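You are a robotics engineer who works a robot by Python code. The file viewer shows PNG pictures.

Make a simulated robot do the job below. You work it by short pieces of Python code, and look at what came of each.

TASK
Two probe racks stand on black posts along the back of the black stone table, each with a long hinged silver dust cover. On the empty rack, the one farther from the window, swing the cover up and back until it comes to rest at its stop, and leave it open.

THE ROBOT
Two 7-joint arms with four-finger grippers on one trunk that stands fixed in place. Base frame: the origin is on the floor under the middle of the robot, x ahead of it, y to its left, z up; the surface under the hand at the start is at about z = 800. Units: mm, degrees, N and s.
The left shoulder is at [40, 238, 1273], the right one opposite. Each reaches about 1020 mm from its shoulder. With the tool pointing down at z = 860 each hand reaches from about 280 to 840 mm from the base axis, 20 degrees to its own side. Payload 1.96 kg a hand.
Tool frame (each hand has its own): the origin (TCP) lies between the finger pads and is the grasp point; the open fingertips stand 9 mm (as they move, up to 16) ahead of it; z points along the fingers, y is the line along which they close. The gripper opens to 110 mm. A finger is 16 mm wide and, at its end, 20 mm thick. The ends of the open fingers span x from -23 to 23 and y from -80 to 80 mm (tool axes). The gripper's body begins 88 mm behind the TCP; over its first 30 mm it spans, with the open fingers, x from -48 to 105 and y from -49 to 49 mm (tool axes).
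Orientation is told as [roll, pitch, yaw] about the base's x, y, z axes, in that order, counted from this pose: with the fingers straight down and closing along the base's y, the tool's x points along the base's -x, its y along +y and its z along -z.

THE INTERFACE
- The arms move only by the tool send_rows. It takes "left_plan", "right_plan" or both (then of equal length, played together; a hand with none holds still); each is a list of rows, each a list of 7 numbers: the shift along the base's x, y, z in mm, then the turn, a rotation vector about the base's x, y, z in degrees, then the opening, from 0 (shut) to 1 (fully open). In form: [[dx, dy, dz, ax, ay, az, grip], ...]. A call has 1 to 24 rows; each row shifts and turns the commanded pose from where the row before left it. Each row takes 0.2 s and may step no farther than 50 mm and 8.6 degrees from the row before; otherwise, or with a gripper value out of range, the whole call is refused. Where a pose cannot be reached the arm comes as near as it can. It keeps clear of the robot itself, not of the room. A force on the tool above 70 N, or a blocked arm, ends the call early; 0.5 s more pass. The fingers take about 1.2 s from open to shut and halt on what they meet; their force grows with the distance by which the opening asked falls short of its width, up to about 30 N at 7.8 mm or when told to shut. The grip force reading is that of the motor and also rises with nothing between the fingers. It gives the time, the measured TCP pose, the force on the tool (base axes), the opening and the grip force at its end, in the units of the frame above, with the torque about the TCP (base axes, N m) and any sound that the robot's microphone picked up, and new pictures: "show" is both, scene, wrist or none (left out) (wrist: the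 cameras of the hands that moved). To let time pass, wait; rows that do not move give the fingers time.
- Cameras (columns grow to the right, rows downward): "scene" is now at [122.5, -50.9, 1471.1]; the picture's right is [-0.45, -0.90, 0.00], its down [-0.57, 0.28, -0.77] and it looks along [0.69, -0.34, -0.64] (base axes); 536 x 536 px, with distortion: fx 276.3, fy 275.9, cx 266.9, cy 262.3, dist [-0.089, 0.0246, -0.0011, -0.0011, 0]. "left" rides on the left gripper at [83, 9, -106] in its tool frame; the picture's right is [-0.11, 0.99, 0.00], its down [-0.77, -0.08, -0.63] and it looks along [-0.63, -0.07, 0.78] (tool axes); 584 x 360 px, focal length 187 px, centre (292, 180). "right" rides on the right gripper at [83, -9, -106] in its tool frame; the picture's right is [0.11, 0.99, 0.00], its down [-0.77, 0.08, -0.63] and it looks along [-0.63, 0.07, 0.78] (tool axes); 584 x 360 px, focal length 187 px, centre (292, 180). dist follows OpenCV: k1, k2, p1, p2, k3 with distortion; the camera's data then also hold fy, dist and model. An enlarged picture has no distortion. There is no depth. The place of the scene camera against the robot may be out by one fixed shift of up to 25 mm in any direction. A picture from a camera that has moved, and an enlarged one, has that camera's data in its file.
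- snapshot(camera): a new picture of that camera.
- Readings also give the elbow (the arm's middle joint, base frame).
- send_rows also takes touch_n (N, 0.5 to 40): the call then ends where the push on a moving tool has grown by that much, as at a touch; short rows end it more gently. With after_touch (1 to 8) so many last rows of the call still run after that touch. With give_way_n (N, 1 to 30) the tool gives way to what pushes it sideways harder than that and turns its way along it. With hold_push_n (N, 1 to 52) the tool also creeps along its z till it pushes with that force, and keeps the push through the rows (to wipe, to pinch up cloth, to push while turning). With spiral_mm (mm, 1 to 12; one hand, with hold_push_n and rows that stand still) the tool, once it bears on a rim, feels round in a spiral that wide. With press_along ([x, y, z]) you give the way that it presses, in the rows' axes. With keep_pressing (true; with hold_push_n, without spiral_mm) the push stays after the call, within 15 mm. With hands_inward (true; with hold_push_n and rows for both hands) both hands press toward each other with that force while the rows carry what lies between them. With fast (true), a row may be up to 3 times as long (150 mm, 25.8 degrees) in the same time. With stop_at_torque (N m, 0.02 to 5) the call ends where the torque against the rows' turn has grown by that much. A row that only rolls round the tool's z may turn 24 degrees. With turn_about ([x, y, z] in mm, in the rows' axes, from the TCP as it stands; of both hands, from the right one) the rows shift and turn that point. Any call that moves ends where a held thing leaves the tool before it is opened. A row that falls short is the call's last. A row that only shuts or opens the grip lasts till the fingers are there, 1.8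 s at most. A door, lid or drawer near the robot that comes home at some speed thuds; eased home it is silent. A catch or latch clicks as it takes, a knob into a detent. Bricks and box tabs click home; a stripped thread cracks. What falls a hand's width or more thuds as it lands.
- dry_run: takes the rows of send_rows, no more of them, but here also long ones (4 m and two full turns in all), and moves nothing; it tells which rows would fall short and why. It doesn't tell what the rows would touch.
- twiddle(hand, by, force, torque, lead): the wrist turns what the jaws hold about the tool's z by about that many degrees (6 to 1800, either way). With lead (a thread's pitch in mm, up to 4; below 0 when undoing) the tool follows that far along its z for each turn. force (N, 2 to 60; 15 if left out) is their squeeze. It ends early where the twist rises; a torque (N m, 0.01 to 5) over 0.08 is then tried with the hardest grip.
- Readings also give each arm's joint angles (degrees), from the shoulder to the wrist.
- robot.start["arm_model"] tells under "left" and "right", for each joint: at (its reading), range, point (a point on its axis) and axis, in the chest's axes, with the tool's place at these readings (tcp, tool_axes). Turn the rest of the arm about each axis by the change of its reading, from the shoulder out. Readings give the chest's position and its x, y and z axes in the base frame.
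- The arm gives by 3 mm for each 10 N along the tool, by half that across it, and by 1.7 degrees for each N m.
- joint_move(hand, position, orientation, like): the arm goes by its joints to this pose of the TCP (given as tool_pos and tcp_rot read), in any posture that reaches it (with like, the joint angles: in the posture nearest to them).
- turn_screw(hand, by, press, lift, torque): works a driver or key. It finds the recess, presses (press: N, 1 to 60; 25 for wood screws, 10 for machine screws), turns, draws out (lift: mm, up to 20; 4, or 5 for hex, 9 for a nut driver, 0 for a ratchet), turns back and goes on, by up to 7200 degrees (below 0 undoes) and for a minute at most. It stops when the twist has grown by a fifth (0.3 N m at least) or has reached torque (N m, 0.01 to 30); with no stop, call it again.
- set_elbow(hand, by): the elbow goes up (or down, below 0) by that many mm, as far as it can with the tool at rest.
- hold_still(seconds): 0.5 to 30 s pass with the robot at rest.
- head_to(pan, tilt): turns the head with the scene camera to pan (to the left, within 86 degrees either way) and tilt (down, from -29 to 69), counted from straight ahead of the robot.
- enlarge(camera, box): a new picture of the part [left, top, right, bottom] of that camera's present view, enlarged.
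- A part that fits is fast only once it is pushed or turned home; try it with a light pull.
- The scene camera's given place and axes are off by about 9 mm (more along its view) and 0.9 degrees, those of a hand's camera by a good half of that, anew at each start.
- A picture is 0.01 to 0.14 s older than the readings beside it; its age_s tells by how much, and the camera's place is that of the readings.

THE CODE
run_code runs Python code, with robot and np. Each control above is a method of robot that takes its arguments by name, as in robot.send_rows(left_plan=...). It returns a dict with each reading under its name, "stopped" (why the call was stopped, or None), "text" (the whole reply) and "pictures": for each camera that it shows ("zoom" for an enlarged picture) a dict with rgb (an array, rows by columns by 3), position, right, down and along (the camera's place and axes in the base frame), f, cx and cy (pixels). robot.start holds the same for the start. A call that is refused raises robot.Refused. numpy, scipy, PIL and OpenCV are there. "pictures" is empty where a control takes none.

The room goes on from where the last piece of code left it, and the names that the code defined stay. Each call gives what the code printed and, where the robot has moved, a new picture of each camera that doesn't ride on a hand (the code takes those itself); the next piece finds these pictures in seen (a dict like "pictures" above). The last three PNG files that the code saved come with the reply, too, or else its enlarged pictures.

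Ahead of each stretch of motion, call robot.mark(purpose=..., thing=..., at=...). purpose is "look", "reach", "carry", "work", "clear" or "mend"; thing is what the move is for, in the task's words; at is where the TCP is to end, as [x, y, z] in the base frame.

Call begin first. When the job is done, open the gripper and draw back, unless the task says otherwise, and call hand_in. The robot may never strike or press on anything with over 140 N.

Request:
begin()

```text
The code runs in /workdir/runs/start0.
t: 0.0
left_tool_pos: [653.2, 23.9, 1286.5]
left_tcp_rot: [0.0, 0.0, -21.1]
left_force: [0.6, -0.1, -0.5]
left_ft_torque: [0.0, -0.01, -0.05]
left_grip_width: 110.2
left_finger_force: 0.0
left_joint angles: [109.2, 11.0, -85.7, 67.2, 152.8, -131.7, 85.8]
left_elbow: [450.9, 288.1, 1419.7]
right_tool_pos: [349.0, -396.1, 1230.6]
right_tcp_rot: [0.0, -0.1, -21.1]
right_force: [-0.1, 1.1, 0.0]
right_ft_torque: [-0.01, -0.01, 0.01]
right_grip_width: 110.2
right_finger_force: 0.1
right_joint angles: [0.9, 133.4, 4.1, 131.6, 149.7, -77.9, 77.8]
right_elbow: [68.5, -558.5, 1578.5]
chest position: [0.0, 0.6, 1273.5]
chest axes: [[1.0, 0.0, 0.0], [0.0, 1.0, 0.0], [0.0, 0.0, 1.0]]
head pan, tilt: [-26.4, 39.6]
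at 0 s; pictures: scene
```

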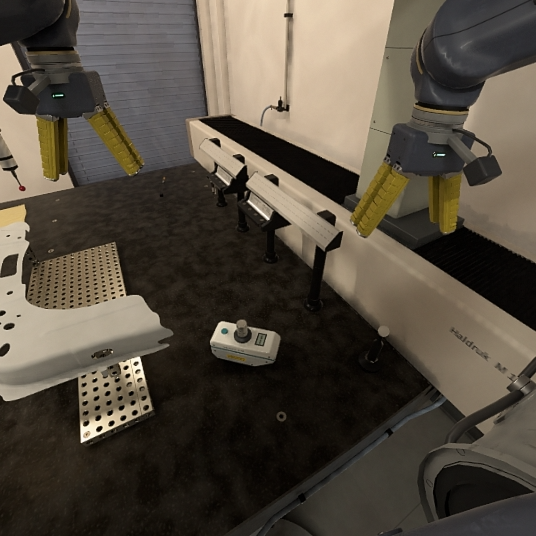

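```python
from PIL import Image
import json
print(robot.start.keys())
print({k:(v if k!='rgb' else v.shape) for k,v in robot.start['pictures']['scene'].items()})
print(robot.start['arm_model'])
z1=robot.enlarge(camera='scene',box=[180,120,360,300])
print(z1['text'])
z2=robot.enlarge(camera='scene',box=[235,160,350,275])
z3=robot.enlarge(camera='scene',box=[185,125,285,225])
for i,z in enumerate([z1,z2,z3]):
    Image.fromarray(z['pictures']['zoom']['rgb']).save(f'z{i}.png')
```

```text
dict_keys(['stopped', 'text', 't', 'left_tool_pos', 'left_tcp_rot', 'left_force', 'left_ft_torque', 'left_grip_width', 'left_finger_force', 'left_joint angles', 'left_elbow', 'right_tool_pos', 'right_tcp_rot', 'right_force', 'right_ft_torque', 'right_grip_width', 'right_finger_force', 'right_joint angles', 'right_elbow', 'chest position', 'chest axes', 'head pan, tilt', 'pictures', 'arm_model'])
{'position': array([ 122.5,  -50.9, 1471.1]), 'right': array([-0.445 , -0.8956,  0.    ]), 'down': array([-0.5709,  0.2837, -0.7704]), 'along': array([ 0.69  , -0.3428, -0.6375]), 'f': 276.3, 'cx': 266.9, 'cy': 262.3, 'fy': 275.9, 'dist': array([-0.089 ,  0.0246, -0.0011, -0.0011,  0.    ]), 'model': 'radial', 'age_s': 0.031, 'rgb': (536, 536, 3)}
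{'left': {'at': [109.25, 10.98, -85.65, 67.19, 152.81, -131.67, 85.84], 'range': [[-66.0, 170.0], [-23.0, 147.0], [-147.0, 147.0], [2.0, 144.0], [-164.0, 164.0], [-164.0, 164.0], [-172.0, 172.0]], 'point': [[40.0, 161.1, 0.0], [40.0, 238.3, 0.0], [163.0, 263.6, 43.0], [455.2, 290.2, 147.6], [536.7, 217.6, 183.2], [653.8, 24.0, 241.4], [653.8, 24.0, 186.4]], 'axis': [[0.0, -1.0, 0.0], [-0.3296, 0.0, 0.9441], [-0.9268, -0.1905, -0.3236], [0.3423, -0.0744, -0.9366], [-0.5016, 0.8285, -0.2491], [-0.8289, 0.2521, 0.4994], [-0.0008, 0.0004, 1.0]], 'slides': [False, False, False, False, False, False, False], 'tcp': [654.0, 23.9, 13.5], 'tool_axes': [[-0.9332, 0.3595, -0.0009], [0.3595, 0.9331, -0.0001], [0.0008, -0.0004, -1.0]]}, 'right': {'at': [0.89, 133.44, 4.1, 131.6, 149.66, -77.94, 77.79], 'range': [[-66.0, 170.0], [-23.0, 147.0], [-147.0, 147.0], [2.0, 144.0], [-164.0, 164.0], [-164.0, 164.0], [-172.0, 172.0]], 'point': [[40.0, -161.1, 0.0], [40.0, -238.3, 0.0], [38.6, -334.7, 91.3], [68.2, -558.0, 306.5], [172.6, -517.8, 280.3], [348.3, -396.7, 185.5], [348.3, -396.7, 130.5]], 'axis': [[0.0, -1.0, 0.0], [-0.9999, 0.0, -0.0155], [-0.0107, -0.7261, 0.6875], [-0.0828, 0.6858, 0.723], [0.7523, 0.5189, -0.4061], [0.724, -0.4762, -0.499], [0.0013, -0.0005, -1.0]], 'slides': [False, False, False, False, False, False, False], 'tcp': [348.6, -396.8, -42.4], 'tool_axes': [[-0.9327, 0.3606, -0.0014], [0.3606, 0.9327, 0.0], [0.0013, -0.0005, -1.0]]}}
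2.89 times; it has an f, cx and cy of its own
at 0 s; pictures: z0.png, z1.png, z2.png
```

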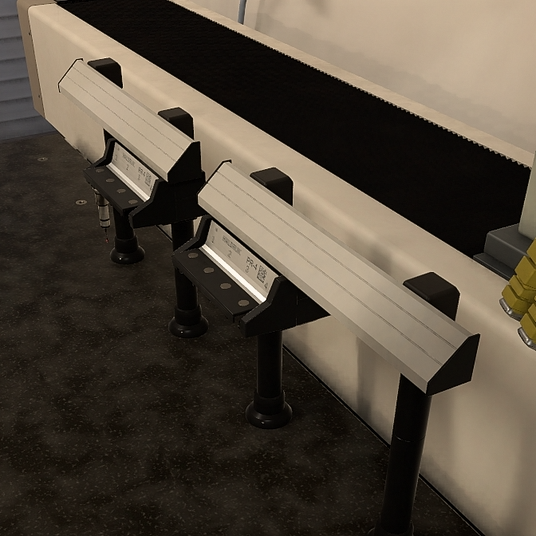

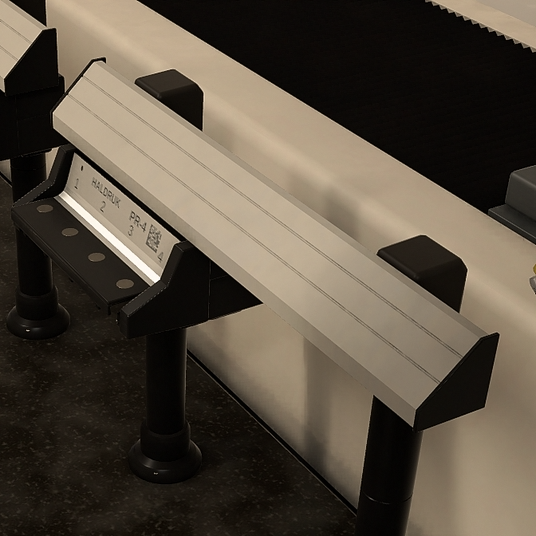

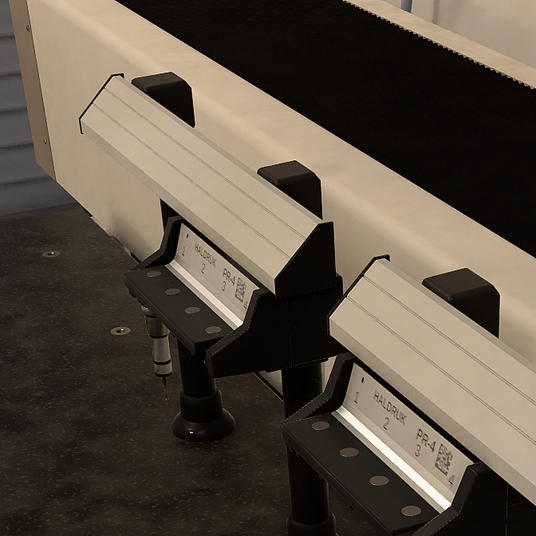

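```python
L0=robot.snapshot(camera='left')['pictures']['left']
R0=robot.snapshot(camera='right')['pictures']['right']
S0=robot.snapshot(camera='scene')['pictures']['scene']
for n,p in (('L0',L0),('R0',R0),('S0',S0)):
    print(n,{k:(v if k!='rgb' else v.shape) for k,v in p.items()})
    im=Image.fromarray(p['rgb']); im.resize((im.width*2,im.height*2),Image.LANCZOS).save(n+'.png')
```

```text
L0 {'position': array([ 578.6,   61.1, 1391.7]), 'right': array([ 4.562e-01,  8.899e-01, -2.000e-04]), 'down': array([ 0.6901, -0.3537,  0.6315]), 'along': array([ 0.5619, -0.2884, -0.7754]), 'f': 187.2, 'cx': 292.0, 'cy': 180.0, 'age_s': 0.045, 'rgb': (360, 584, 3)}
R0 {'position': array([ 267.1, -375.5, 1337.3]), 'right': array([ 2.599e-01,  9.656e-01, -2.000e-04]), 'down': array([ 0.7487, -0.2015,  0.6316]), 'along': array([ 0.6098, -0.1643, -0.7753]), 'f': 187.2, 'cx': 292.0, 'cy': 180.0, 'age_s': 0.045, 'rgb': (360, 584, 3)}
S0 {'position': array([ 122.5,  -50.9, 1471.1]), 'right': array([-0.445 , -0.8956,  0.    ]), 'down': array([-0.5709,  0.2837, -0.7704]), 'along': array([ 0.69  , -0.3428, -0.6375]), 'f': 276.3, 'cx': 266.9, 'cy': 262.3, 'fy': 275.9, 'dist': array([-0.089 ,  0.0246, -0.0011, -0.0011,  0.    ]), 'model': 'radial', 'age_s': 0.031, 'rgb': (536, 536, 3)}
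at 0 s; pictures: L0.png, R0.png, S0.png
```

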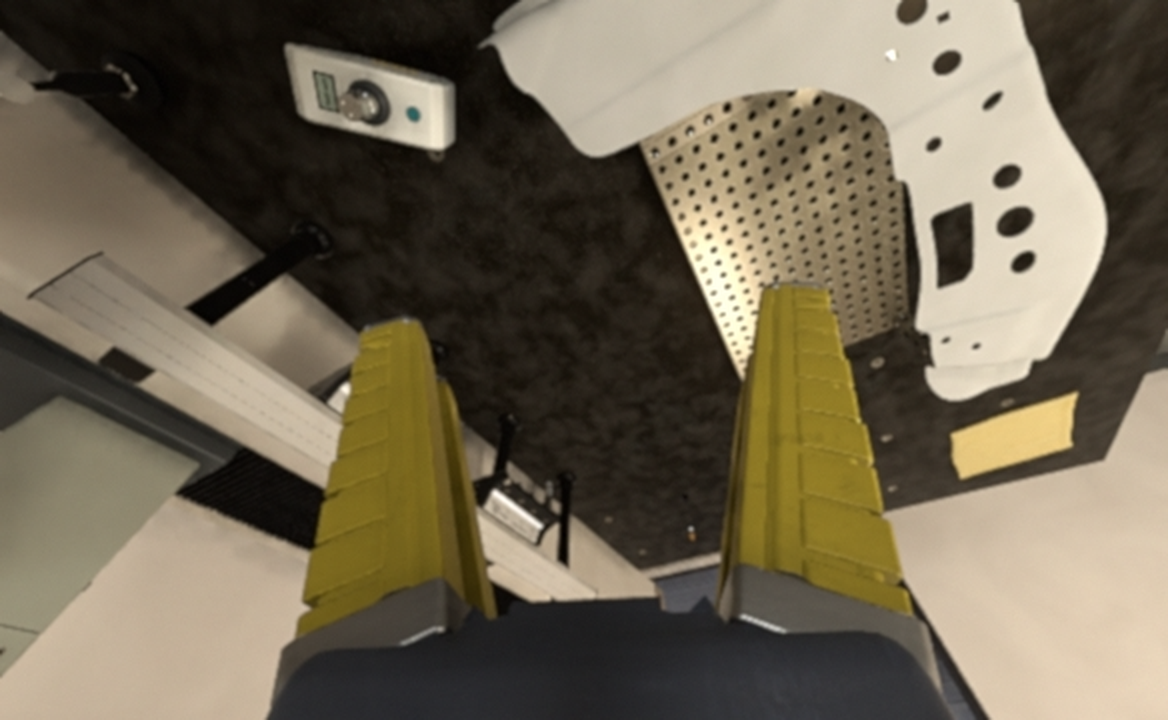

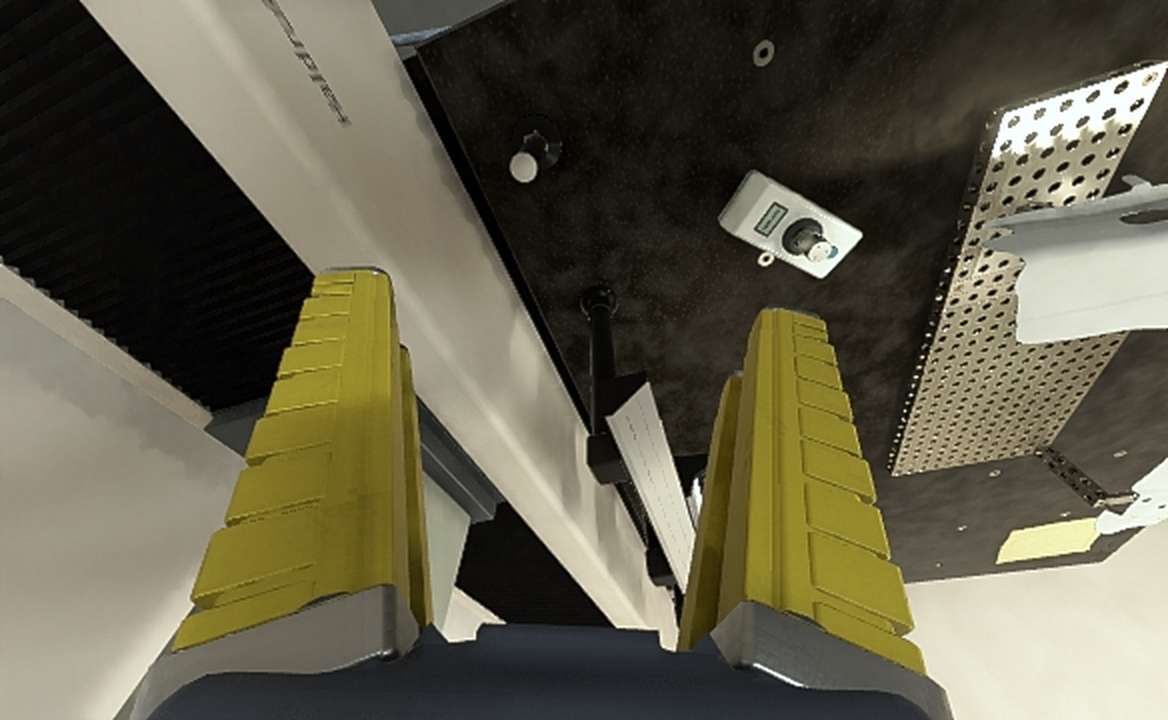

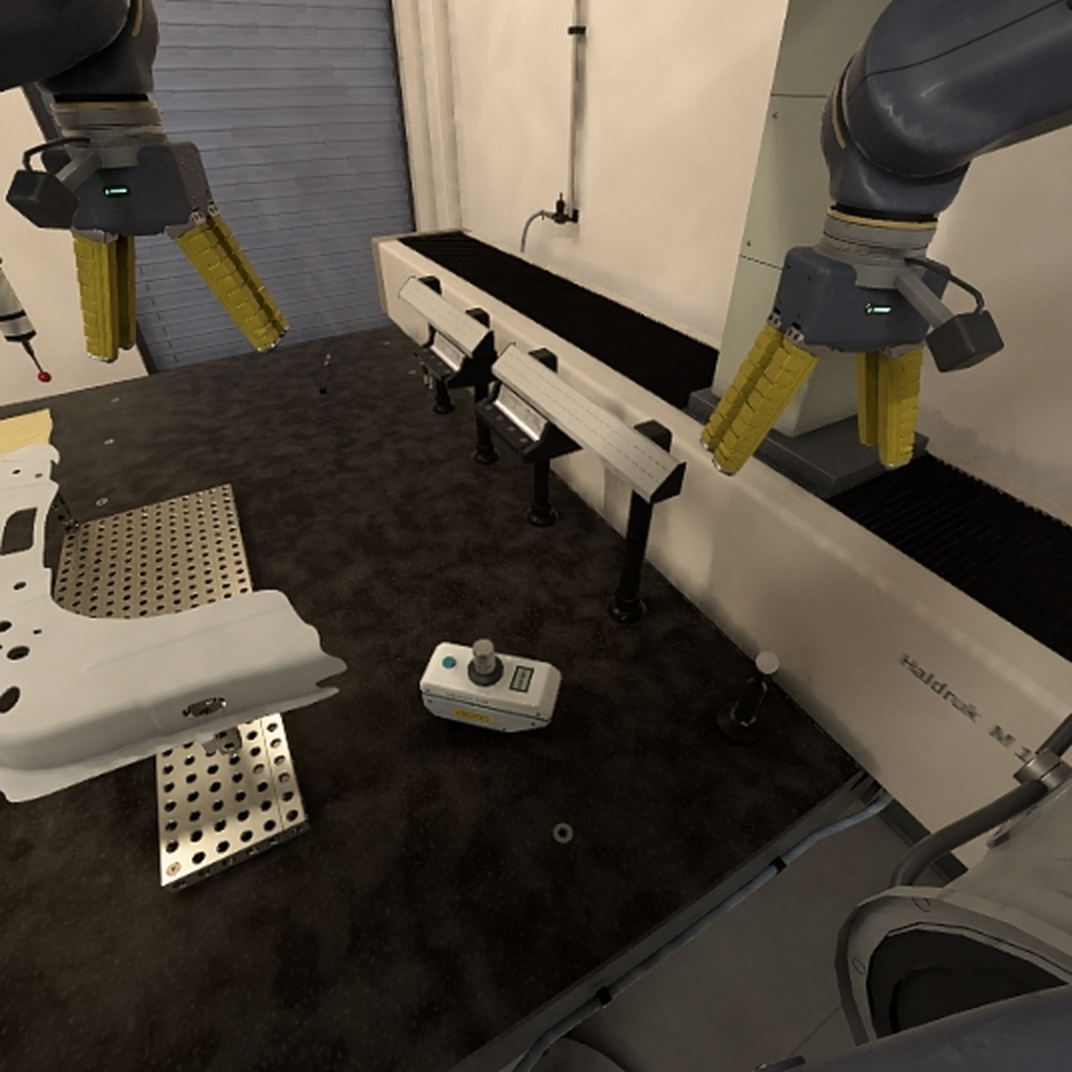

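```python
def zoom(cam,box,name,scale=2):
    z=robot.enlarge(camera=cam,box=box)
    p=z['pictures']['zoom']
    im=Image.fromarray(p['rgb']); 
    a=(np.array(im)/255.)**0.6*255
    im=Image.fromarray(a.astype(np.uint8))
    im.resize((im.width*scale,im.height*scale),Image.LANCZOS).save(name+'.png')
    print(name,{k:(v if k!='rgb' else v.shape) for k,v in p.items()})
    return p
ZR=zoom('right',[260,170,390,300],'ZR')
ZL=zoom('left',[0,100,130,200],'ZL')
ZS=zoom('scene',[295,200,360,265],'ZS')
```

```text
ZR {'position': array([ 267.1, -375.5, 1337.3]), 'right': array([ 2.599e-01,  9.656e-01, -2.000e-04]), 'down': array([ 0.7487, -0.2015,  0.6316]), 'along': array([ 0.6098, -0.1643, -0.7753]), 'f': 518.5, 'cx': 200.6, 'cy': 27.7, 'age_s': 0.045, 'rgb': (360, 584, 3)}
ZL {'position': array([ 578.6,   61.1, 1391.7]), 'right': array([ 4.562e-01,  8.899e-01, -2.000e-04]), 'down': array([ 0.6901, -0.3537,  0.6315]), 'along': array([ 0.5619, -0.2884, -0.7754]), 'f': 674.0, 'cx': 1051.2, 'cy': 288.0, 'age_s': 0.045, 'rgb': (360, 584, 3)}
ZS {'position': array([ 122.5,  -50.9, 1471.1]), 'right': array([-0.445 , -0.8956,  0.    ]), 'down': array([-0.5709,  0.2837, -0.7704]), 'along': array([ 0.69  , -0.3428, -0.6375]), 'f': 2232.1, 'cx': -227.7, 'cy': 512.3, 'age_s': 0.031, 'rgb': (536, 536, 3)}
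at 0 s; pictures: ZR.png, ZL.png, ZS.png
```

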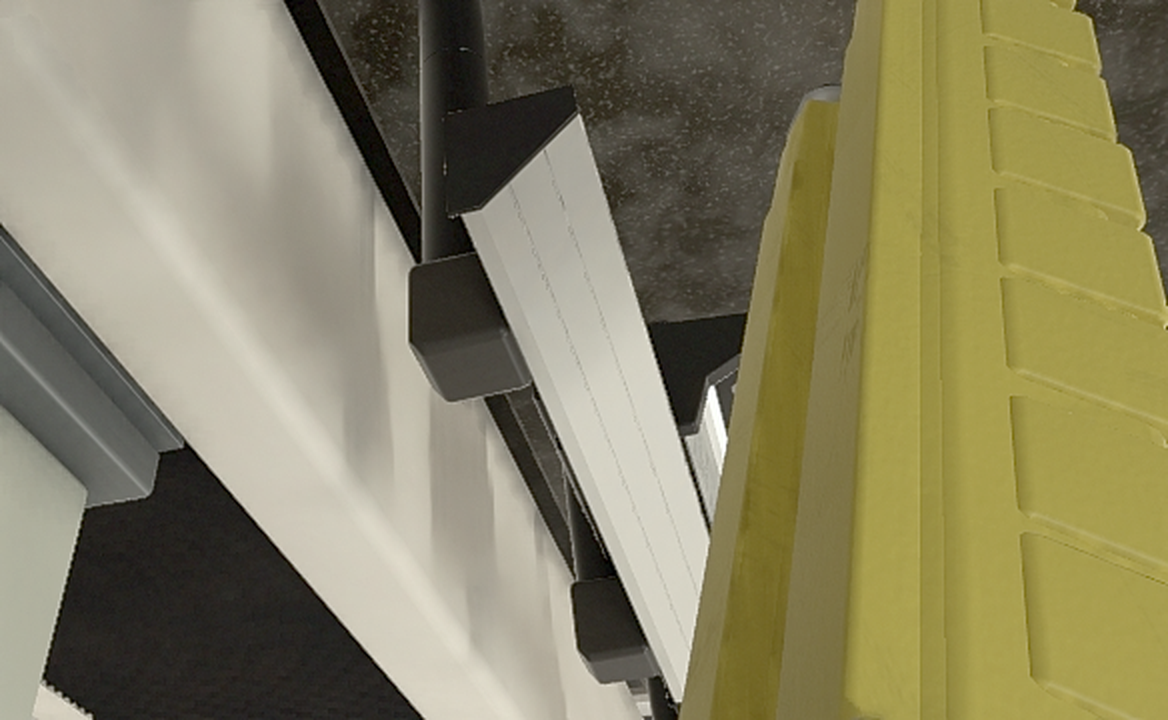

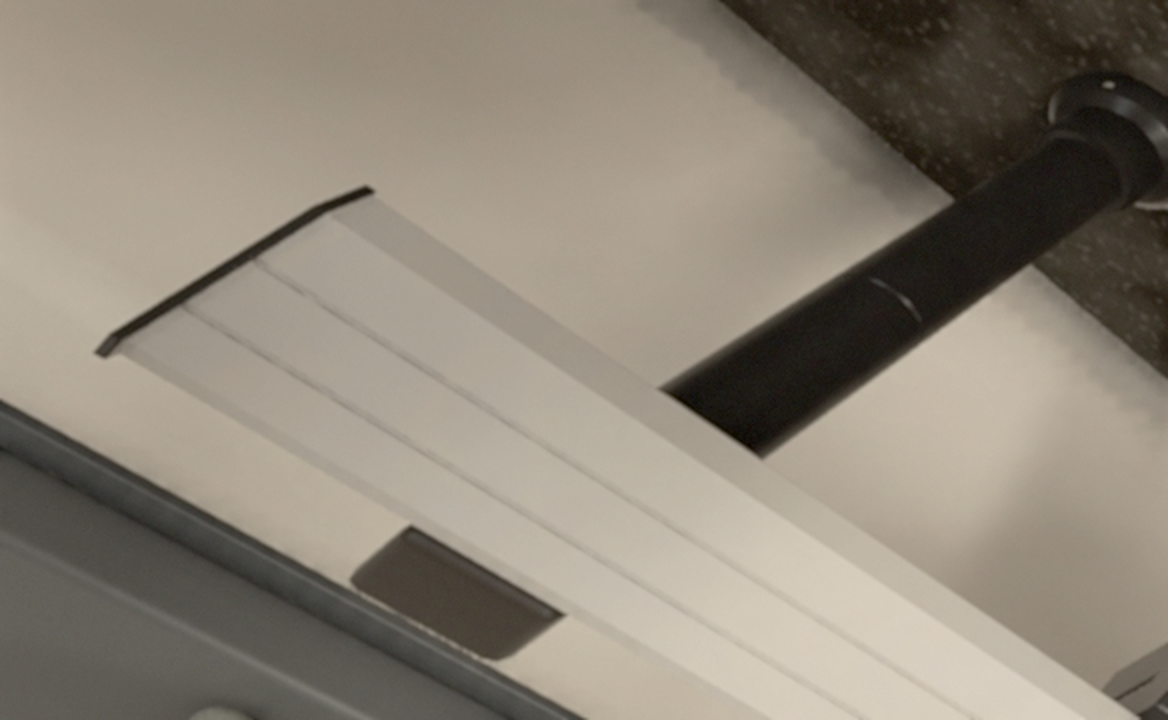

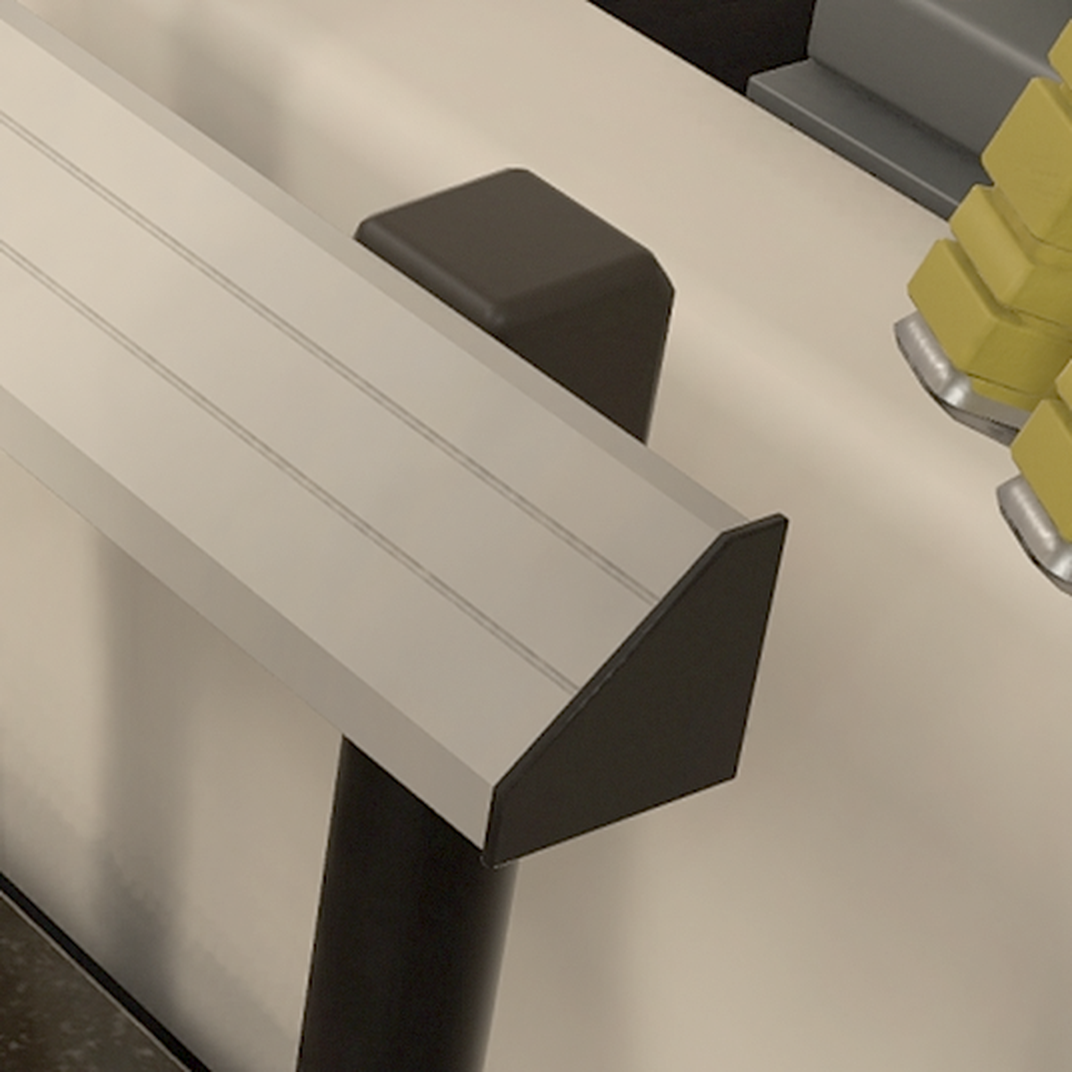

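```python
import cv2
np.set_printoptions(precision=1,suppress=True)
def ray(p,u,v,s=1):
    u=(u+0.5)/s-0.5 if s!=1 else u; v=(v+0.5)/s-0.5 if s!=1 else v
    x=(u-p['cx'])/p['f']; y=(v-p['cy'])/p.get('fy',p['f'])
    if 'dist' in p:
        K=np.array([[p['f'],0,p['cx']],[0,p['fy'],p['cy']],[0,0,1]])
        x,y=cv2.undistortPoints(np.array([[[u,v]]],float),K,np.array(p['dist']))[0,0]
    d=p['along']+x*p['right']+y*p['down']
    return np.array(p['position']),d/np.linalg.norm(d)
def tri(rs):
    A=np.zeros((3,3));b=np.zeros(3)
    for o,d in rs:
        M=np.eye(3)-np.outer(d,d);A+=M;b+=M@o
    X=np.linalg.solve(A,b)
    return X,np.array([np.linalg.norm(np.cross(X-o,d)) for o,d in rs])
def proj(p,X):
    v=np.array(X)-p['position'];z=v@p['along'];x=v@p['right']/z;y=v@p['down']/z
    if 'dist' in p:
        k1,k2,p1,p2,k3=p['dist'];r=x*x+y*y;f=1+k1*r+k2*r*r
        x,y=x*f+2*p1*x*y+p2*(r+2*x*x),y*f+p1*(r+2*y*y)+2*p2*x*y
    return np.array([p['cx']+p['f']*x,p['cy']+p.get('fy',p['f'])*y])
pts={'A':[(ZS,783,516),(ZR,450,216),(ZL,98,353)],
'B':[(ZS,726,536),(ZR,482,208),(ZL,113,335)],
'C':[(ZS,499,790),(ZR,579,110),(ZL,322,203)],
'D':[(ZS,492,866),(ZR,573,87),(ZL,370,187)],
'E':[(ZS,735,776),(ZR,447,113)],
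'post_near_front':[(ZS,497,318),(ZL,411,526)],
'post_far_front':[(ZS,360,228),(ZL,565,615),(ZR,531,382)],
'post_far_back':[(ZS,520,168),(ZL,502,661),(ZR,447,402)],
'foot':[(S0,627,610),(R0,598,302),(L0,311,240)],
'washer':[(S0,562,832),(R0,763,53)],
'ball':[(S0,767,662),(R0,523,167)],
'btn':[(S0,449,662),(L0,413,114)],
}
P={}
for k,v in pts.items():
    rs=[ray(p,u,w,2) for p,u,w in v]
    X,e=tri(rs);P[k]=X
    print(k,X,e, tri(rs[1:]) if len(rs)==3 else '')
```

```text
A [ 506.4 -426.3 1124.1] [12.5  5.7  7.4] (array([ 506.5, -424.3, 1117. ]), array([0.2, 0.2]))
B [ 505.7 -416.2 1124.3] [12.4  6.   7.1] (array([ 505.8, -414. , 1117.2]), array([0.2, 0.2]))
C [ 503.4 -381.7 1093.1] [13.3  6.7  7.7] (array([ 503.4, -379.1, 1085. ]), array([0.6, 0.6]))
D [ 503.5 -382.4 1081. ] [12.3  6.5  7. ] (array([ 503.7, -379.8, 1073.4]), array([0.9, 0.9]))
E [ 487.  -417.9 1102. ] [7.1 7.1] 
post_near_front [ 568.3 -424.  1125.2] [10.6 10.6] 
post_far_front [ 600.3 -419.4 1123.5] [12.7  7.6  5.5] (array([ 601.1, -416.1, 1117.3]), array([0.6, 0.6]))
post_far_back [ 602.2 -450.8 1125. ] [12.4  7.7  5. ] (array([ 602.6, -448.1, 1118.8]), array([1., 1.]))
foot [ 580.4 -438.8  803.7] [8.3 6.6 4. ] (array([ 580.6, -437.8,  796.5]), array([2.8, 2.8]))
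washer [ 320.4 -189.3  823. ] [6.5 6.5] 
ball [ 330.8 -446.7  970.7] [4.1 4.1] 
btn [ 538.7 -134.7  906. ] [6.7 6.7]
at 0 s; pictures: none, as the robot has not moved
```

```python
ZS2=zoom('scene',[236,165,296,225],'ZS2')
ZR2=zoom('right',[285,205,365,265],'ZR2')
ZL2=zoom('left',[90,150,200,240],'ZL2')
```

```text
ZS2 {'position': array([ 122.5,  -50.9, 1471.1]), 'right': array([-0.4, -0.9,  0. ]), 'down': array([-0.6,  0.3, -0.8]), 'along': array([ 0.7, -0.3, -0.6]), 'f': 2422.8, 'cx': 275.8, 'cy': 863.5, 'age_s': 0.031, 'rgb': (536, 536, 3)}
ZR2 {'position': array([ 267.1, -375.5, 1337.3]), 'right': array([ 0.3,  1. , -0. ]), 'down': array([ 0.7, -0.2,  0.6]), 'along': array([ 0.6, -0.2, -0.8]), 'f': 1123.4, 'cx': 94.0, 'cy': -150.0, 'age_s': 0.045, 'rgb': (360, 584, 3)}
ZL2 {'position': array([ 578.6,   61.1, 1391.7]), 'right': array([ 0.5,  0.9, -0. ]), 'down': array([ 0.7, -0.4,  0.6]), 'along': array([ 0.6, -0.3, -0.8]), 'f': 748.9, 'cx': 880.0, 'cy': 120.0, 'age_s': 0.045, 'rgb': (360, 584, 3)}
at 0 s; pictures: ZS2.png, ZR2.png, ZL2.png
```

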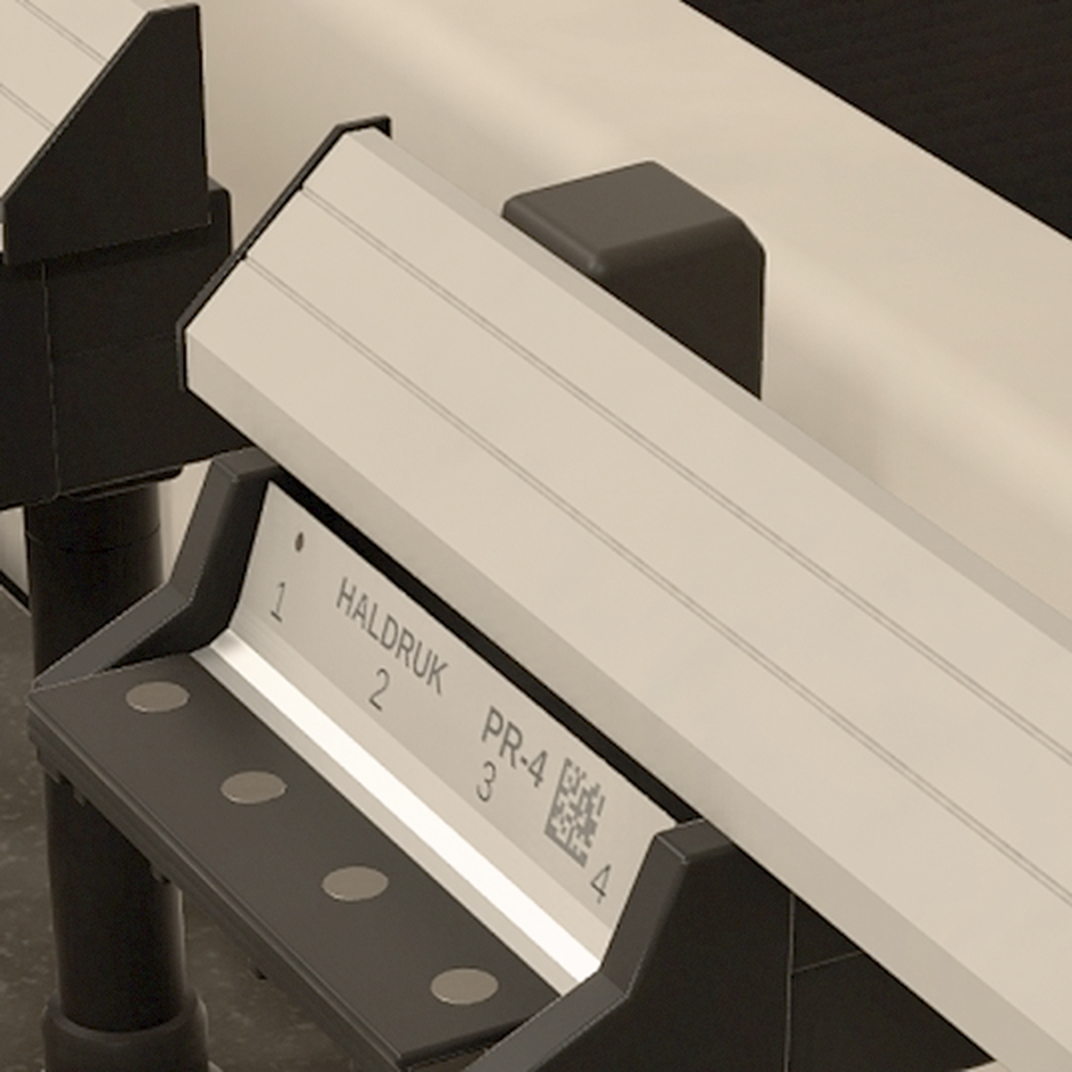

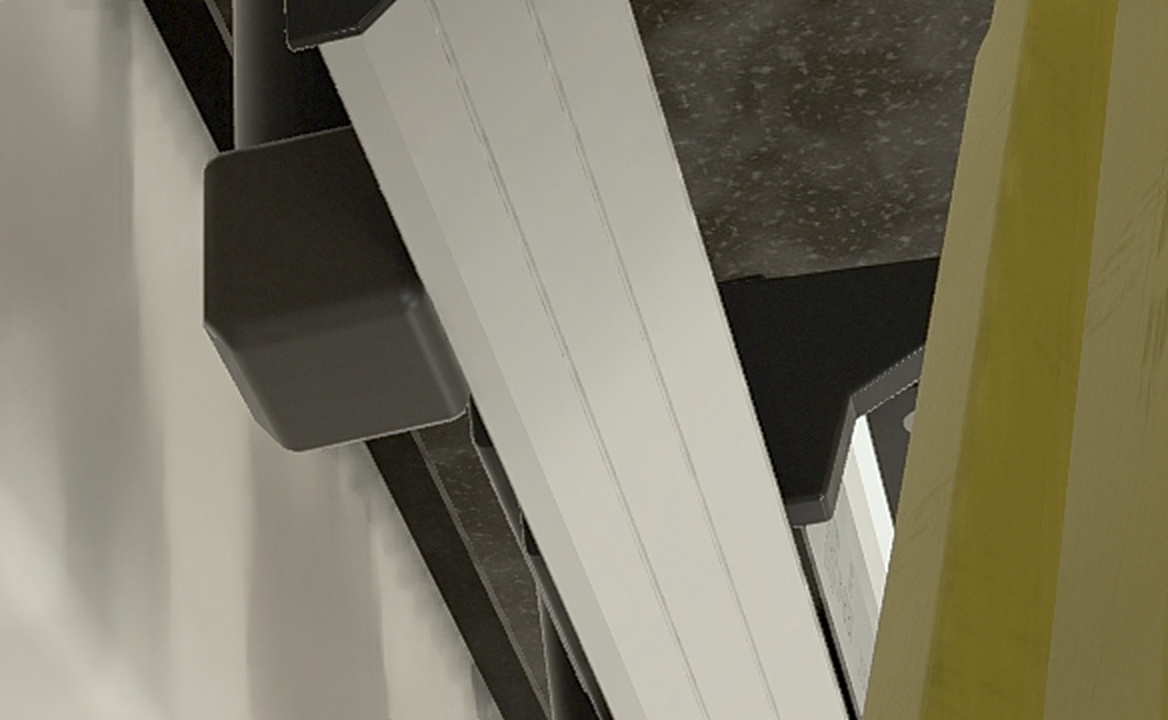

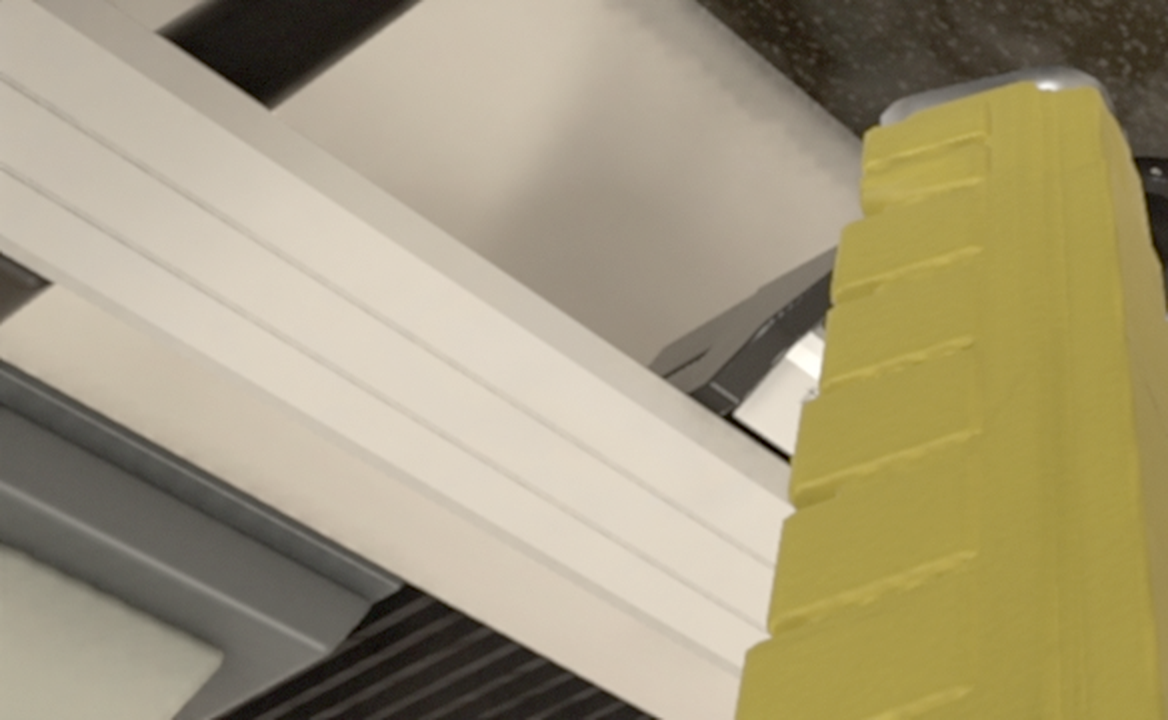

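```python
from scipy.optimize import least_squares
from scipy.spatial.transform import Rotation as Rot
np.set_printoptions(precision=2,suppress=True)
pts['mod_top']=[(ZS2,690,858),(ZR2,826,497),(ZL2,707,383)]
pts['mod_top2']=[(ZS2,660,832),(ZR2,832,520),(ZL2,737,406)]
def adj(p,x):
    q=dict(p);R=Rot.from_rotvec(np.radians(x[3:6])).as_matrix()
    q['position']=p['position']+x[:3]
    for k in('right','down','along'):q[k]=R@p[k]
    return q
def which(p):
    return 0 if abs(p['position'][2]-1471)<2 else (1 if p['position'][1]>0 else 2)
keys=['A','B','C','D','E','post_far_front','post_far_back','washer','ball','btn','mod_top','mod_top2','post_near_front']
def res(x):
    r=[]
    for k in keys:
        rs=[ray(adj(p,x[6*which(p):6*which(p)+6]),u,w,2) for p,u,w in pts[k]]
        X,_=tri(rs)
        for o,d in rs: r+=list(np.cross(X-o,d)/1.0)
    r+=list(x[:3]/15)+list(x[3:6]/0.6)+list(x[6:9]/3)+list(x[9:12]/0.35)+list(x[12:15]/3)+list(x[15:18]/0.35)
    return np.array(r)
sol=least_squares(res,np.zeros(18));cal=sol.x.reshape(3,6);print(cal,sol.cost)
def C(p): return adj(p,cal[which(p)])
for k in pts:
    X,e=tri([ray(C(p),u,w,2) for p,u,w in pts[k]]);P[k]=X;print(k,X,e)
def onz(p,u,v,z,s=2):
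    o,d=ray(p,u,v,s);return o+d*(z-o[2])/d[2]
print('far A',onz(C(ZS2),388,118,P['A'][2]),'far B',onz(C(ZS2),340,125,P['B'][2]),'far C',onz(C(ZS2),180,325,P['C'][2]),'far D',onz(C(ZS2),182,390,P['D'][2]))
print('2nd A',onz(C(ZS2),198,5,P['A'][2]))
print('post2',onz(C(ZS2),597,265,P['post_near_front'][2]),onz(C(ZS2),505,205,P['post_near_front'][2]))
```

```text
[[-13.49   6.7  -14.8   -0.25  -0.15   0.46]
 [ -2.64   0.99   3.59  -0.2    0.31  -0.21]
 [  3.18  -1.25  -2.99  -0.02   0.07  -0.33]] 7.752276414234191
A [ 500.43 -425.1  1121.9 ] [0.1  0.12 0.08]
B [ 499.84 -415.11 1121.95] [0.26 0.18 0.32]
C [ 497.82 -381.18 1090.19] [0.62 0.2  0.57]
D [ 497.91 -381.91 1078.07] [0.5  0.37 0.17]
E [ 497.73 -423.92 1079.51] [0.3 0.3]
post_near_front [ 560.28 -419.48 1122.07] [0.72 0.72]
post_far_front [ 594.8  -418.8  1120.37] [0.5  0.25 0.4 ]
post_far_back [ 596.33 -449.68 1122.34] [0.25 0.09 0.17]
foot [ 574.32 -438.16  801.55] [3.41 0.73 2.9 ]
washer [ 320.41 -184.82  795.12] [0.26 0.26]
ball [ 334.56 -455.99  937.03] [0.32 0.32]
btn [ 529.66 -133.88  894.7 ] [0.65 0.65]
mod_top [ 709.25 -361.62 1077.82] [0.45 0.59 0.18]
mod_top2 [ 719.67 -361.47 1077.47] [0.65 0.36 0.41]
far A [ 905.5  -399.65 1121.9 ] far B [ 906.08 -390.31 1121.95] far C [ 905.64 -357.02 1090.19] far D [ 904.69 -356.43 1078.07]
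2nd A [ 973.56 -390.56 1121.9 ]
post2 [ 828.55 -404.15 1122.07] [ 859.2  -401.24 1122.07]
at 0 s; pictures: none, as the robot has not moved
```

```python
for k,v in {'sheet_tip':[(S0,346,665),(R0,984,230),(L0,478,46)],'sheet_c':[(S0,280,591),(R0,1020,340),(L0,590,155)],'joy':[(S0,484,646),(R0,820,252),(L0,352,106)]}.items():
    print(k,tri([ray(C(p),u,w,2) for p,u,w in v]))
yaw=np.radians(3.6)
U=np.array([np.cos(yaw),np.sin(yaw),0]);N=np.array([-np.sin(yaw),np.cos(yaw),0]);Z=np.array([0,0,1.])
O=np.array([502,-425,1120.])
def W(u,n,z): return O+u*U+n*N+z*Z
def toR(X): X=np.array(X)-O; return np.array([X@U,X@N,X@Z])
R_0=np.diag([-1.,1,-1])
def Rtool(rpy): return Rot.from_euler('xyz',rpy,degrees=True).as_matrix()@R_0
def Rp(pitch):
    a=np.radians(pitch);z=-N*np.cos(a)-Z*np.sin(a);x=-U;y=np.cross(z,x)
    return np.column_stack([x,y,z])
print(Rtool(robot.start['left_tcp_rot']).T, Rp(0).T)
def rows_from(poses,p0,Rs,grips):
    rows=[];p=np.array(p0);R=Rs
    for (q,Q),g in zip(poses,grips):
        rv=Rot.from_matrix(Q@R.T).as_rotvec(degrees=True)
        rows.append([float(a) for a in list(q-p)+list(rv)+[g]]);p=q;R=Q
    return rows
p0=np.array(robot.start['left_tool_pos']);Rs=Rtool(robot.start['left_tcp_rot'])
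u0=125
p3=W(u0,95,-76)
p1=p0+np.array([-5,-110,-50]);p2=p3+N*90+Z*15
n=20
ts=np.linspace(0,1,n+1)[1:];ss=0.5*(ts*ts*(3-2*ts))+0.5*ts
rv=Rot.from_matrix(Rp(0)@Rs.T).as_rotvec()
poses=[((1-s)**3*p0+3*(1-s)**2*s*p1+3*(1-s)*s*s*p2+s**3*p3,Rot.from_rotvec(rv*s).as_matrix()@Rs) for s in ss]
rows=rows_from(poses,p0,Rs,[0]*n)
for (q,Q),r in zip(poses,rows):print(q,'wrist',q-228*Q[:,2],np.linalg.norm(r[:3]).round(1),np.linalg.norm(r[3:6]).round(1))
d=robot.dry_run(left_plan=rows);print(d)
```

```text
sheet_tip (array([520.26, -19.87, 955.53]), array([6.25, 8.98, 3.72]))
sheet_c (array([641.25,  30.75, 989.89]), array([1.72, 1.26, 0.97]))
joy (array([ 500.77, -170.14,  937.16]), array([1.28, 0.66, 1.88]))
[[-0.93  0.36  0.  ]
 [ 0.36  0.93  0.  ]
 [ 0.    0.   -1.  ]] [[-1.   -0.06 -0.  ]
 [ 0.    0.   -1.  ]
 [ 0.06 -1.   -0.  ]]
[ 652.7    14.37 1281.9 ] wrist [ 654.22   24.57 1509.67] 10.6 2.7
[ 651.91    2.36 1275.41] wrist [ 655.17   25.15 1502.24] 13.7 3.3
[ 650.76  -11.98 1266.79] wrist [ 655.85   25.48 1491.63] 16.8 3.8
[ 649.21  -28.46 1255.88] wrist [ 656.08   25.36 1477.33] 19.8 4.3
[ 647.24  -46.86 1242.68] wrist [ 655.71   24.59 1459.03] 22.7 4.7
[ 644.87  -66.91 1227.32] wrist [ 654.66   22.96 1436.63] 25.4 5.1
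[ 642.17  -88.31 1210.09] wrist [ 652.86   20.29 1410.28] 27.6 5.4
[ 639.21 -110.68 1191.44] wrist [ 650.32   16.44 1380.39] 29.3 5.6
[ 636.11 -133.64 1171.91] wrist [ 647.09   11.27 1347.59] 30.3 5.7
[ 633.   -156.79 1152.12] wrist [ 643.27    4.75 1312.7 ] 30.6 5.8
[ 630.02 -179.69 1132.75] wrist [ 639.     -3.1  1276.69] 30.1 5.8
[ 627.28 -201.96 1114.43] wrist [ 634.46  -12.19 1240.59] 29.0 5.7
[ 624.92 -223.21 1097.72] wrist [ 629.81  -22.32 1205.43] 27.1 5.6
[ 623.   -243.11 1083.08] wrist [ 625.24  -33.25 1172.16] 24.8 5.4
[ 621.58 -261.38 1070.82] wrist [ 620.91  -44.64 1141.6 ] 22.0 5.1
[ 620.66 -277.78 1061.08] wrist [ 616.97  -56.13 1114.36] 19.1 4.7
[ 620.21 -292.17 1053.82] wrist [ 613.51  -67.3  1090.88] 16.1 4.3
[ 620.16 -304.42 1048.8 ] wrist [ 610.59  -77.74 1071.35] 13.2 3.8
[ 620.4  -314.49 1045.68] wrist [ 608.25  -87.04 1055.77] 10.5 3.3
[ 620.79 -322.34 1044.  ] wrist [ 606.47  -94.79 1044.  ] 8.0 2.7
{'stopped': None, 'text': 'every row is in reach', 'every row is in reach': '', 'pictures': {}}
at 0 s; pictures: scene
```

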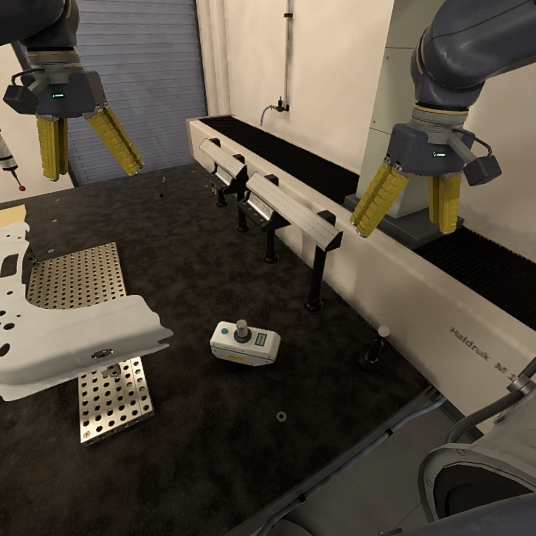

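```python
am=robot.start['arm_model']['left'];chest=np.array(robot.start['chest position'])
def fk(q):
    R=np.eye(3);t=np.zeros(3);ps=[];ax=[]
    for i in range(7):
        p=np.array(am['point'][i]);a=np.array(am['axis'][i]);a=a/np.linalg.norm(a)
        ps.append(R@p+t+chest);ax.append(R@a)
        Ri=Rot.from_rotvec(a*np.radians(q[i]-am['at'][i])).as_matrix()
        t=t+R@(p-Ri@p);R=R@Ri
    return R@np.array(am['tcp'])+t+chest,R@np.array(am['tool_axes']).T,np.array(ps),np.array(ax)
def ik(q,p,R):
    q=np.array(q,float)
    for it in range(60):
        pp,RR,ps,ax=fk(q)
        e=np.r_[(p-pp)/300,Rot.from_matrix(R@RR.T).as_rotvec()]
        if np.linalg.norm(e)<1e-4:break
        J=np.vstack([np.cross(ax,pp-ps).T/300,ax.T])
        q+=np.degrees(J.T@np.linalg.solve(J@J.T+1e-4*np.eye(6),e))*0.6
    return q
def Rp(pitch):
    a=np.radians(pitch);z=-N*np.cos(a)-Z*np.sin(a);x=N*np.sin(a)-Z*np.cos(a);y=np.cross(z,x)
    return np.column_stack([x,y,z])
Tt=np.array([-23,0,15.])
def pose_T(u,n,z,pitch):
    R=Rp(pitch);return W(u,n,z)-R@Tt,R
u0=135
p3,R3=pose_T(u0,78,-58,15)
p1=p0+np.array([-5,-100,-60]);p2=p3+N*90+Z*20
n=18
ts=np.linspace(0,1,n+1)[1:];ss=0.6*(ts*ts*(3-2*ts))+0.4*ts
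rv=Rot.from_matrix(R3@Rs.T).as_rotvec();print(np.degrees(np.linalg.norm(rv)))
poses=[((1-s)**3*p0+3*(1-s)**2*s*p1+3*(1-s)*s*s*p2+s**3*p3,Rot.from_rotvec(rv*s).as_matrix()@Rs) for s in ss]
grips=list(np.clip(1-np.arange(1,n+1)/10,0,1))
rows=rows_from(poses,p0,Rs,grips)
arc=[pose_T(u0,54*np.cos(np.radians(f)),54*np.sin(np.radians(f)),np.interp(f,[-54,0,100],[15,20,65])) for f in (-54,-20,15,50,80,100)]
q=np.array(robot.start['left_joint angles'])
for (p,R) in poses+arc:
    q=ik(q,p,R);_,_,ps,_=fk(q)
    print(p.round(0),q.round(0),'el',ps[3].round(0),'wr',ps[5].round(0),'cam',(p+R@np.array([115,9,-106])).round(0))
print(max(np.linalg.norm(r[3:6]) for r in rows),max(np.linalg.norm(r[:3]) for r in rows))
print(robot.dry_run(left_plan=rows_from(poses+arc,p0,Rs,grips+[0]*6))['text'])
```

```text
96.17588731996231
[ 653.   16. 1281.] [ 108.   11.  -83.   69.  150. -130.   85.] el [ 458.  294. 1411.] wr [ 648.   23. 1509.] cam [ 548.   71. 1383.]
[ 652.    4. 1274.] [ 106.   12.  -80.   72.  145. -127.   83.] el [ 462.  297. 1397.] wr [ 641.   21. 1501.] cam [ 546.   67. 1370.]
[ 651.  -11. 1263.] [ 103.   12.  -77.   75.  140. -123.   81.] el [ 467.  300. 1377.] wr [ 632.   18. 1488.] cam [ 545.   62. 1352.]
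[ 649.  -29. 1250.] [  99.   12.  -74.   78.  134. -120.   78.] el [ 472.  301. 1353.] wr [ 623.   14. 1472.] cam [ 544.   54. 1329.]
[ 648.  -50. 1233.] [  95.   12.  -70.   81.  127. -116.   75.] el [ 477.  300. 1323.] wr [ 613.   10. 1451.] cam [ 543.   45. 1302.]
[ 645.  -73. 1215.] [  90.   11.  -66.   85.  120. -111.   71.] el [ 480.  296. 1289.] wr [ 604.    4. 1425.] cam [ 544.   32. 1271.]
[ 643.  -98. 1194.] [  85.   10.  -63.   87.  112. -107.   66.] el [ 480.  289. 1251.] wr [ 596.   -2. 1395.] cam [ 546.   18. 1236.]
[ 640. -124. 1172.] [  80.    9.  -60.   89.  105. -102.   60.] el [ 477.  279. 1210.] wr [ 589.  -10. 1362.] cam [ 550.    1. 1200.]
[ 638. -151. 1150.] [ 74.   7. -58.  90.  98. -96.  53.] el [ 470.  267. 1169.] wr [ 585.  -18. 1327.] cam [ 555.  -19. 1162.]
[ 636. -178. 1129.] [ 69.   5. -56.  91.  91. -90.  44.] el [ 460.  252. 1130.] wr [ 582.  -27. 1291.] cam [ 562.  -39. 1125.]
[ 633. -203. 1109.] [ 64.   3. -54.  90.  86. -84.  35.] el [ 447.  237. 1096.] wr [ 582.  -37. 1256.] cam [ 570.  -61. 1090.]
[ 632. -228. 1091.] [ 60.   1. -52.  88.  83. -78.  24.] el [ 433.  221. 1067.] wr [ 584.  -48. 1222.] cam [ 579.  -84. 1059.]
[ 631. -250. 1076.] [ 56.  -1. -51.  85.  82. -72.  13.] el [ 419.  206. 1046.] wr [ 588.  -58. 1192.] cam [ 589. -106. 1031.]
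[ 630. -269. 1064.] [ 54.  -3. -50.  81.  83. -67.   2.] el [ 408.  190. 1031.] wr [ 593.  -68. 1165.] cam [ 599. -126. 1008.]
[ 630. -286. 1055.] [ 52.  -5. -48.  78.  85. -63.  -8.] el [ 399.  176. 1021.] wr [ 599.  -78. 1143.] cam [ 609. -146.  989.]
[ 630. -300. 1049.] [ 51.  -7. -47.  74.  89. -61. -18.] el [ 393.  162. 1016.] wr [ 606.  -86. 1125.] cam [ 618. -162.  976.]
[ 630. -311. 1046.] [ 50.  -9. -46.  71.  92. -60. -26.] el [ 388.  150. 1013.] wr [ 612.  -93. 1112.] cam [ 625. -176.  966.]
[ 631. -318. 1044.] [ 50. -10. -45.  68.  95. -60. -32.] el [ 385.  140. 1012.] wr [ 617.  -99. 1103.] cam [ 631. -186.  960.]
[ 633. -364. 1058.] [ 53. -15. -44.  61.  93. -58. -34.] el [ 389.   99. 1037.] wr [ 620. -145. 1117.] cam [ 634. -232.  974.]
[ 632. -345. 1084.] [ 55. -12. -46.  67.  92. -61. -24.] el [ 405.  121. 1050.] wr [ 619. -128. 1155.] cam [ 633. -208. 1008.]
[ 632. -341. 1120.] [ 63. -12. -50.  67.  92. -69. -11.] el [ 431.  124. 1098.] wr [ 619. -138. 1223.] cam [ 632. -194. 1065.]
[ 633. -355. 1155.] [ 76. -17. -55.  57.  97. -82.  -0.] el [ 448.   86. 1190.] wr [ 622. -188. 1308.] cam [ 632. -199. 1141.]
[ 634. -380. 1173.] [ 88. -27. -56.  35. 103. -93.  -1.] el [ 421.   11. 1276.] wr [ 626. -252. 1362.] cam [ 634. -225. 1196.]
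[ 636. -399. 1177.] [  95.  -41.  -13.   10.   62. -100.   -9.] el [ 367.  -55. 1336.] wr [ 621. -283. 1384.] cam [ 635. -249. 1225.]
6.926247029215395 34.80869449973025
left hand would fall short: row 23, 24 (row 23: joint 2 at its end (1 is at the shoulder); short by 3.0 mm and 1.0 degrees; no clear posture reaches the last pose from here; it does with the tool turned by [-20.0, -21.0, 9.0] degrees about the base axes)
at 0 s; pictures: scene
```

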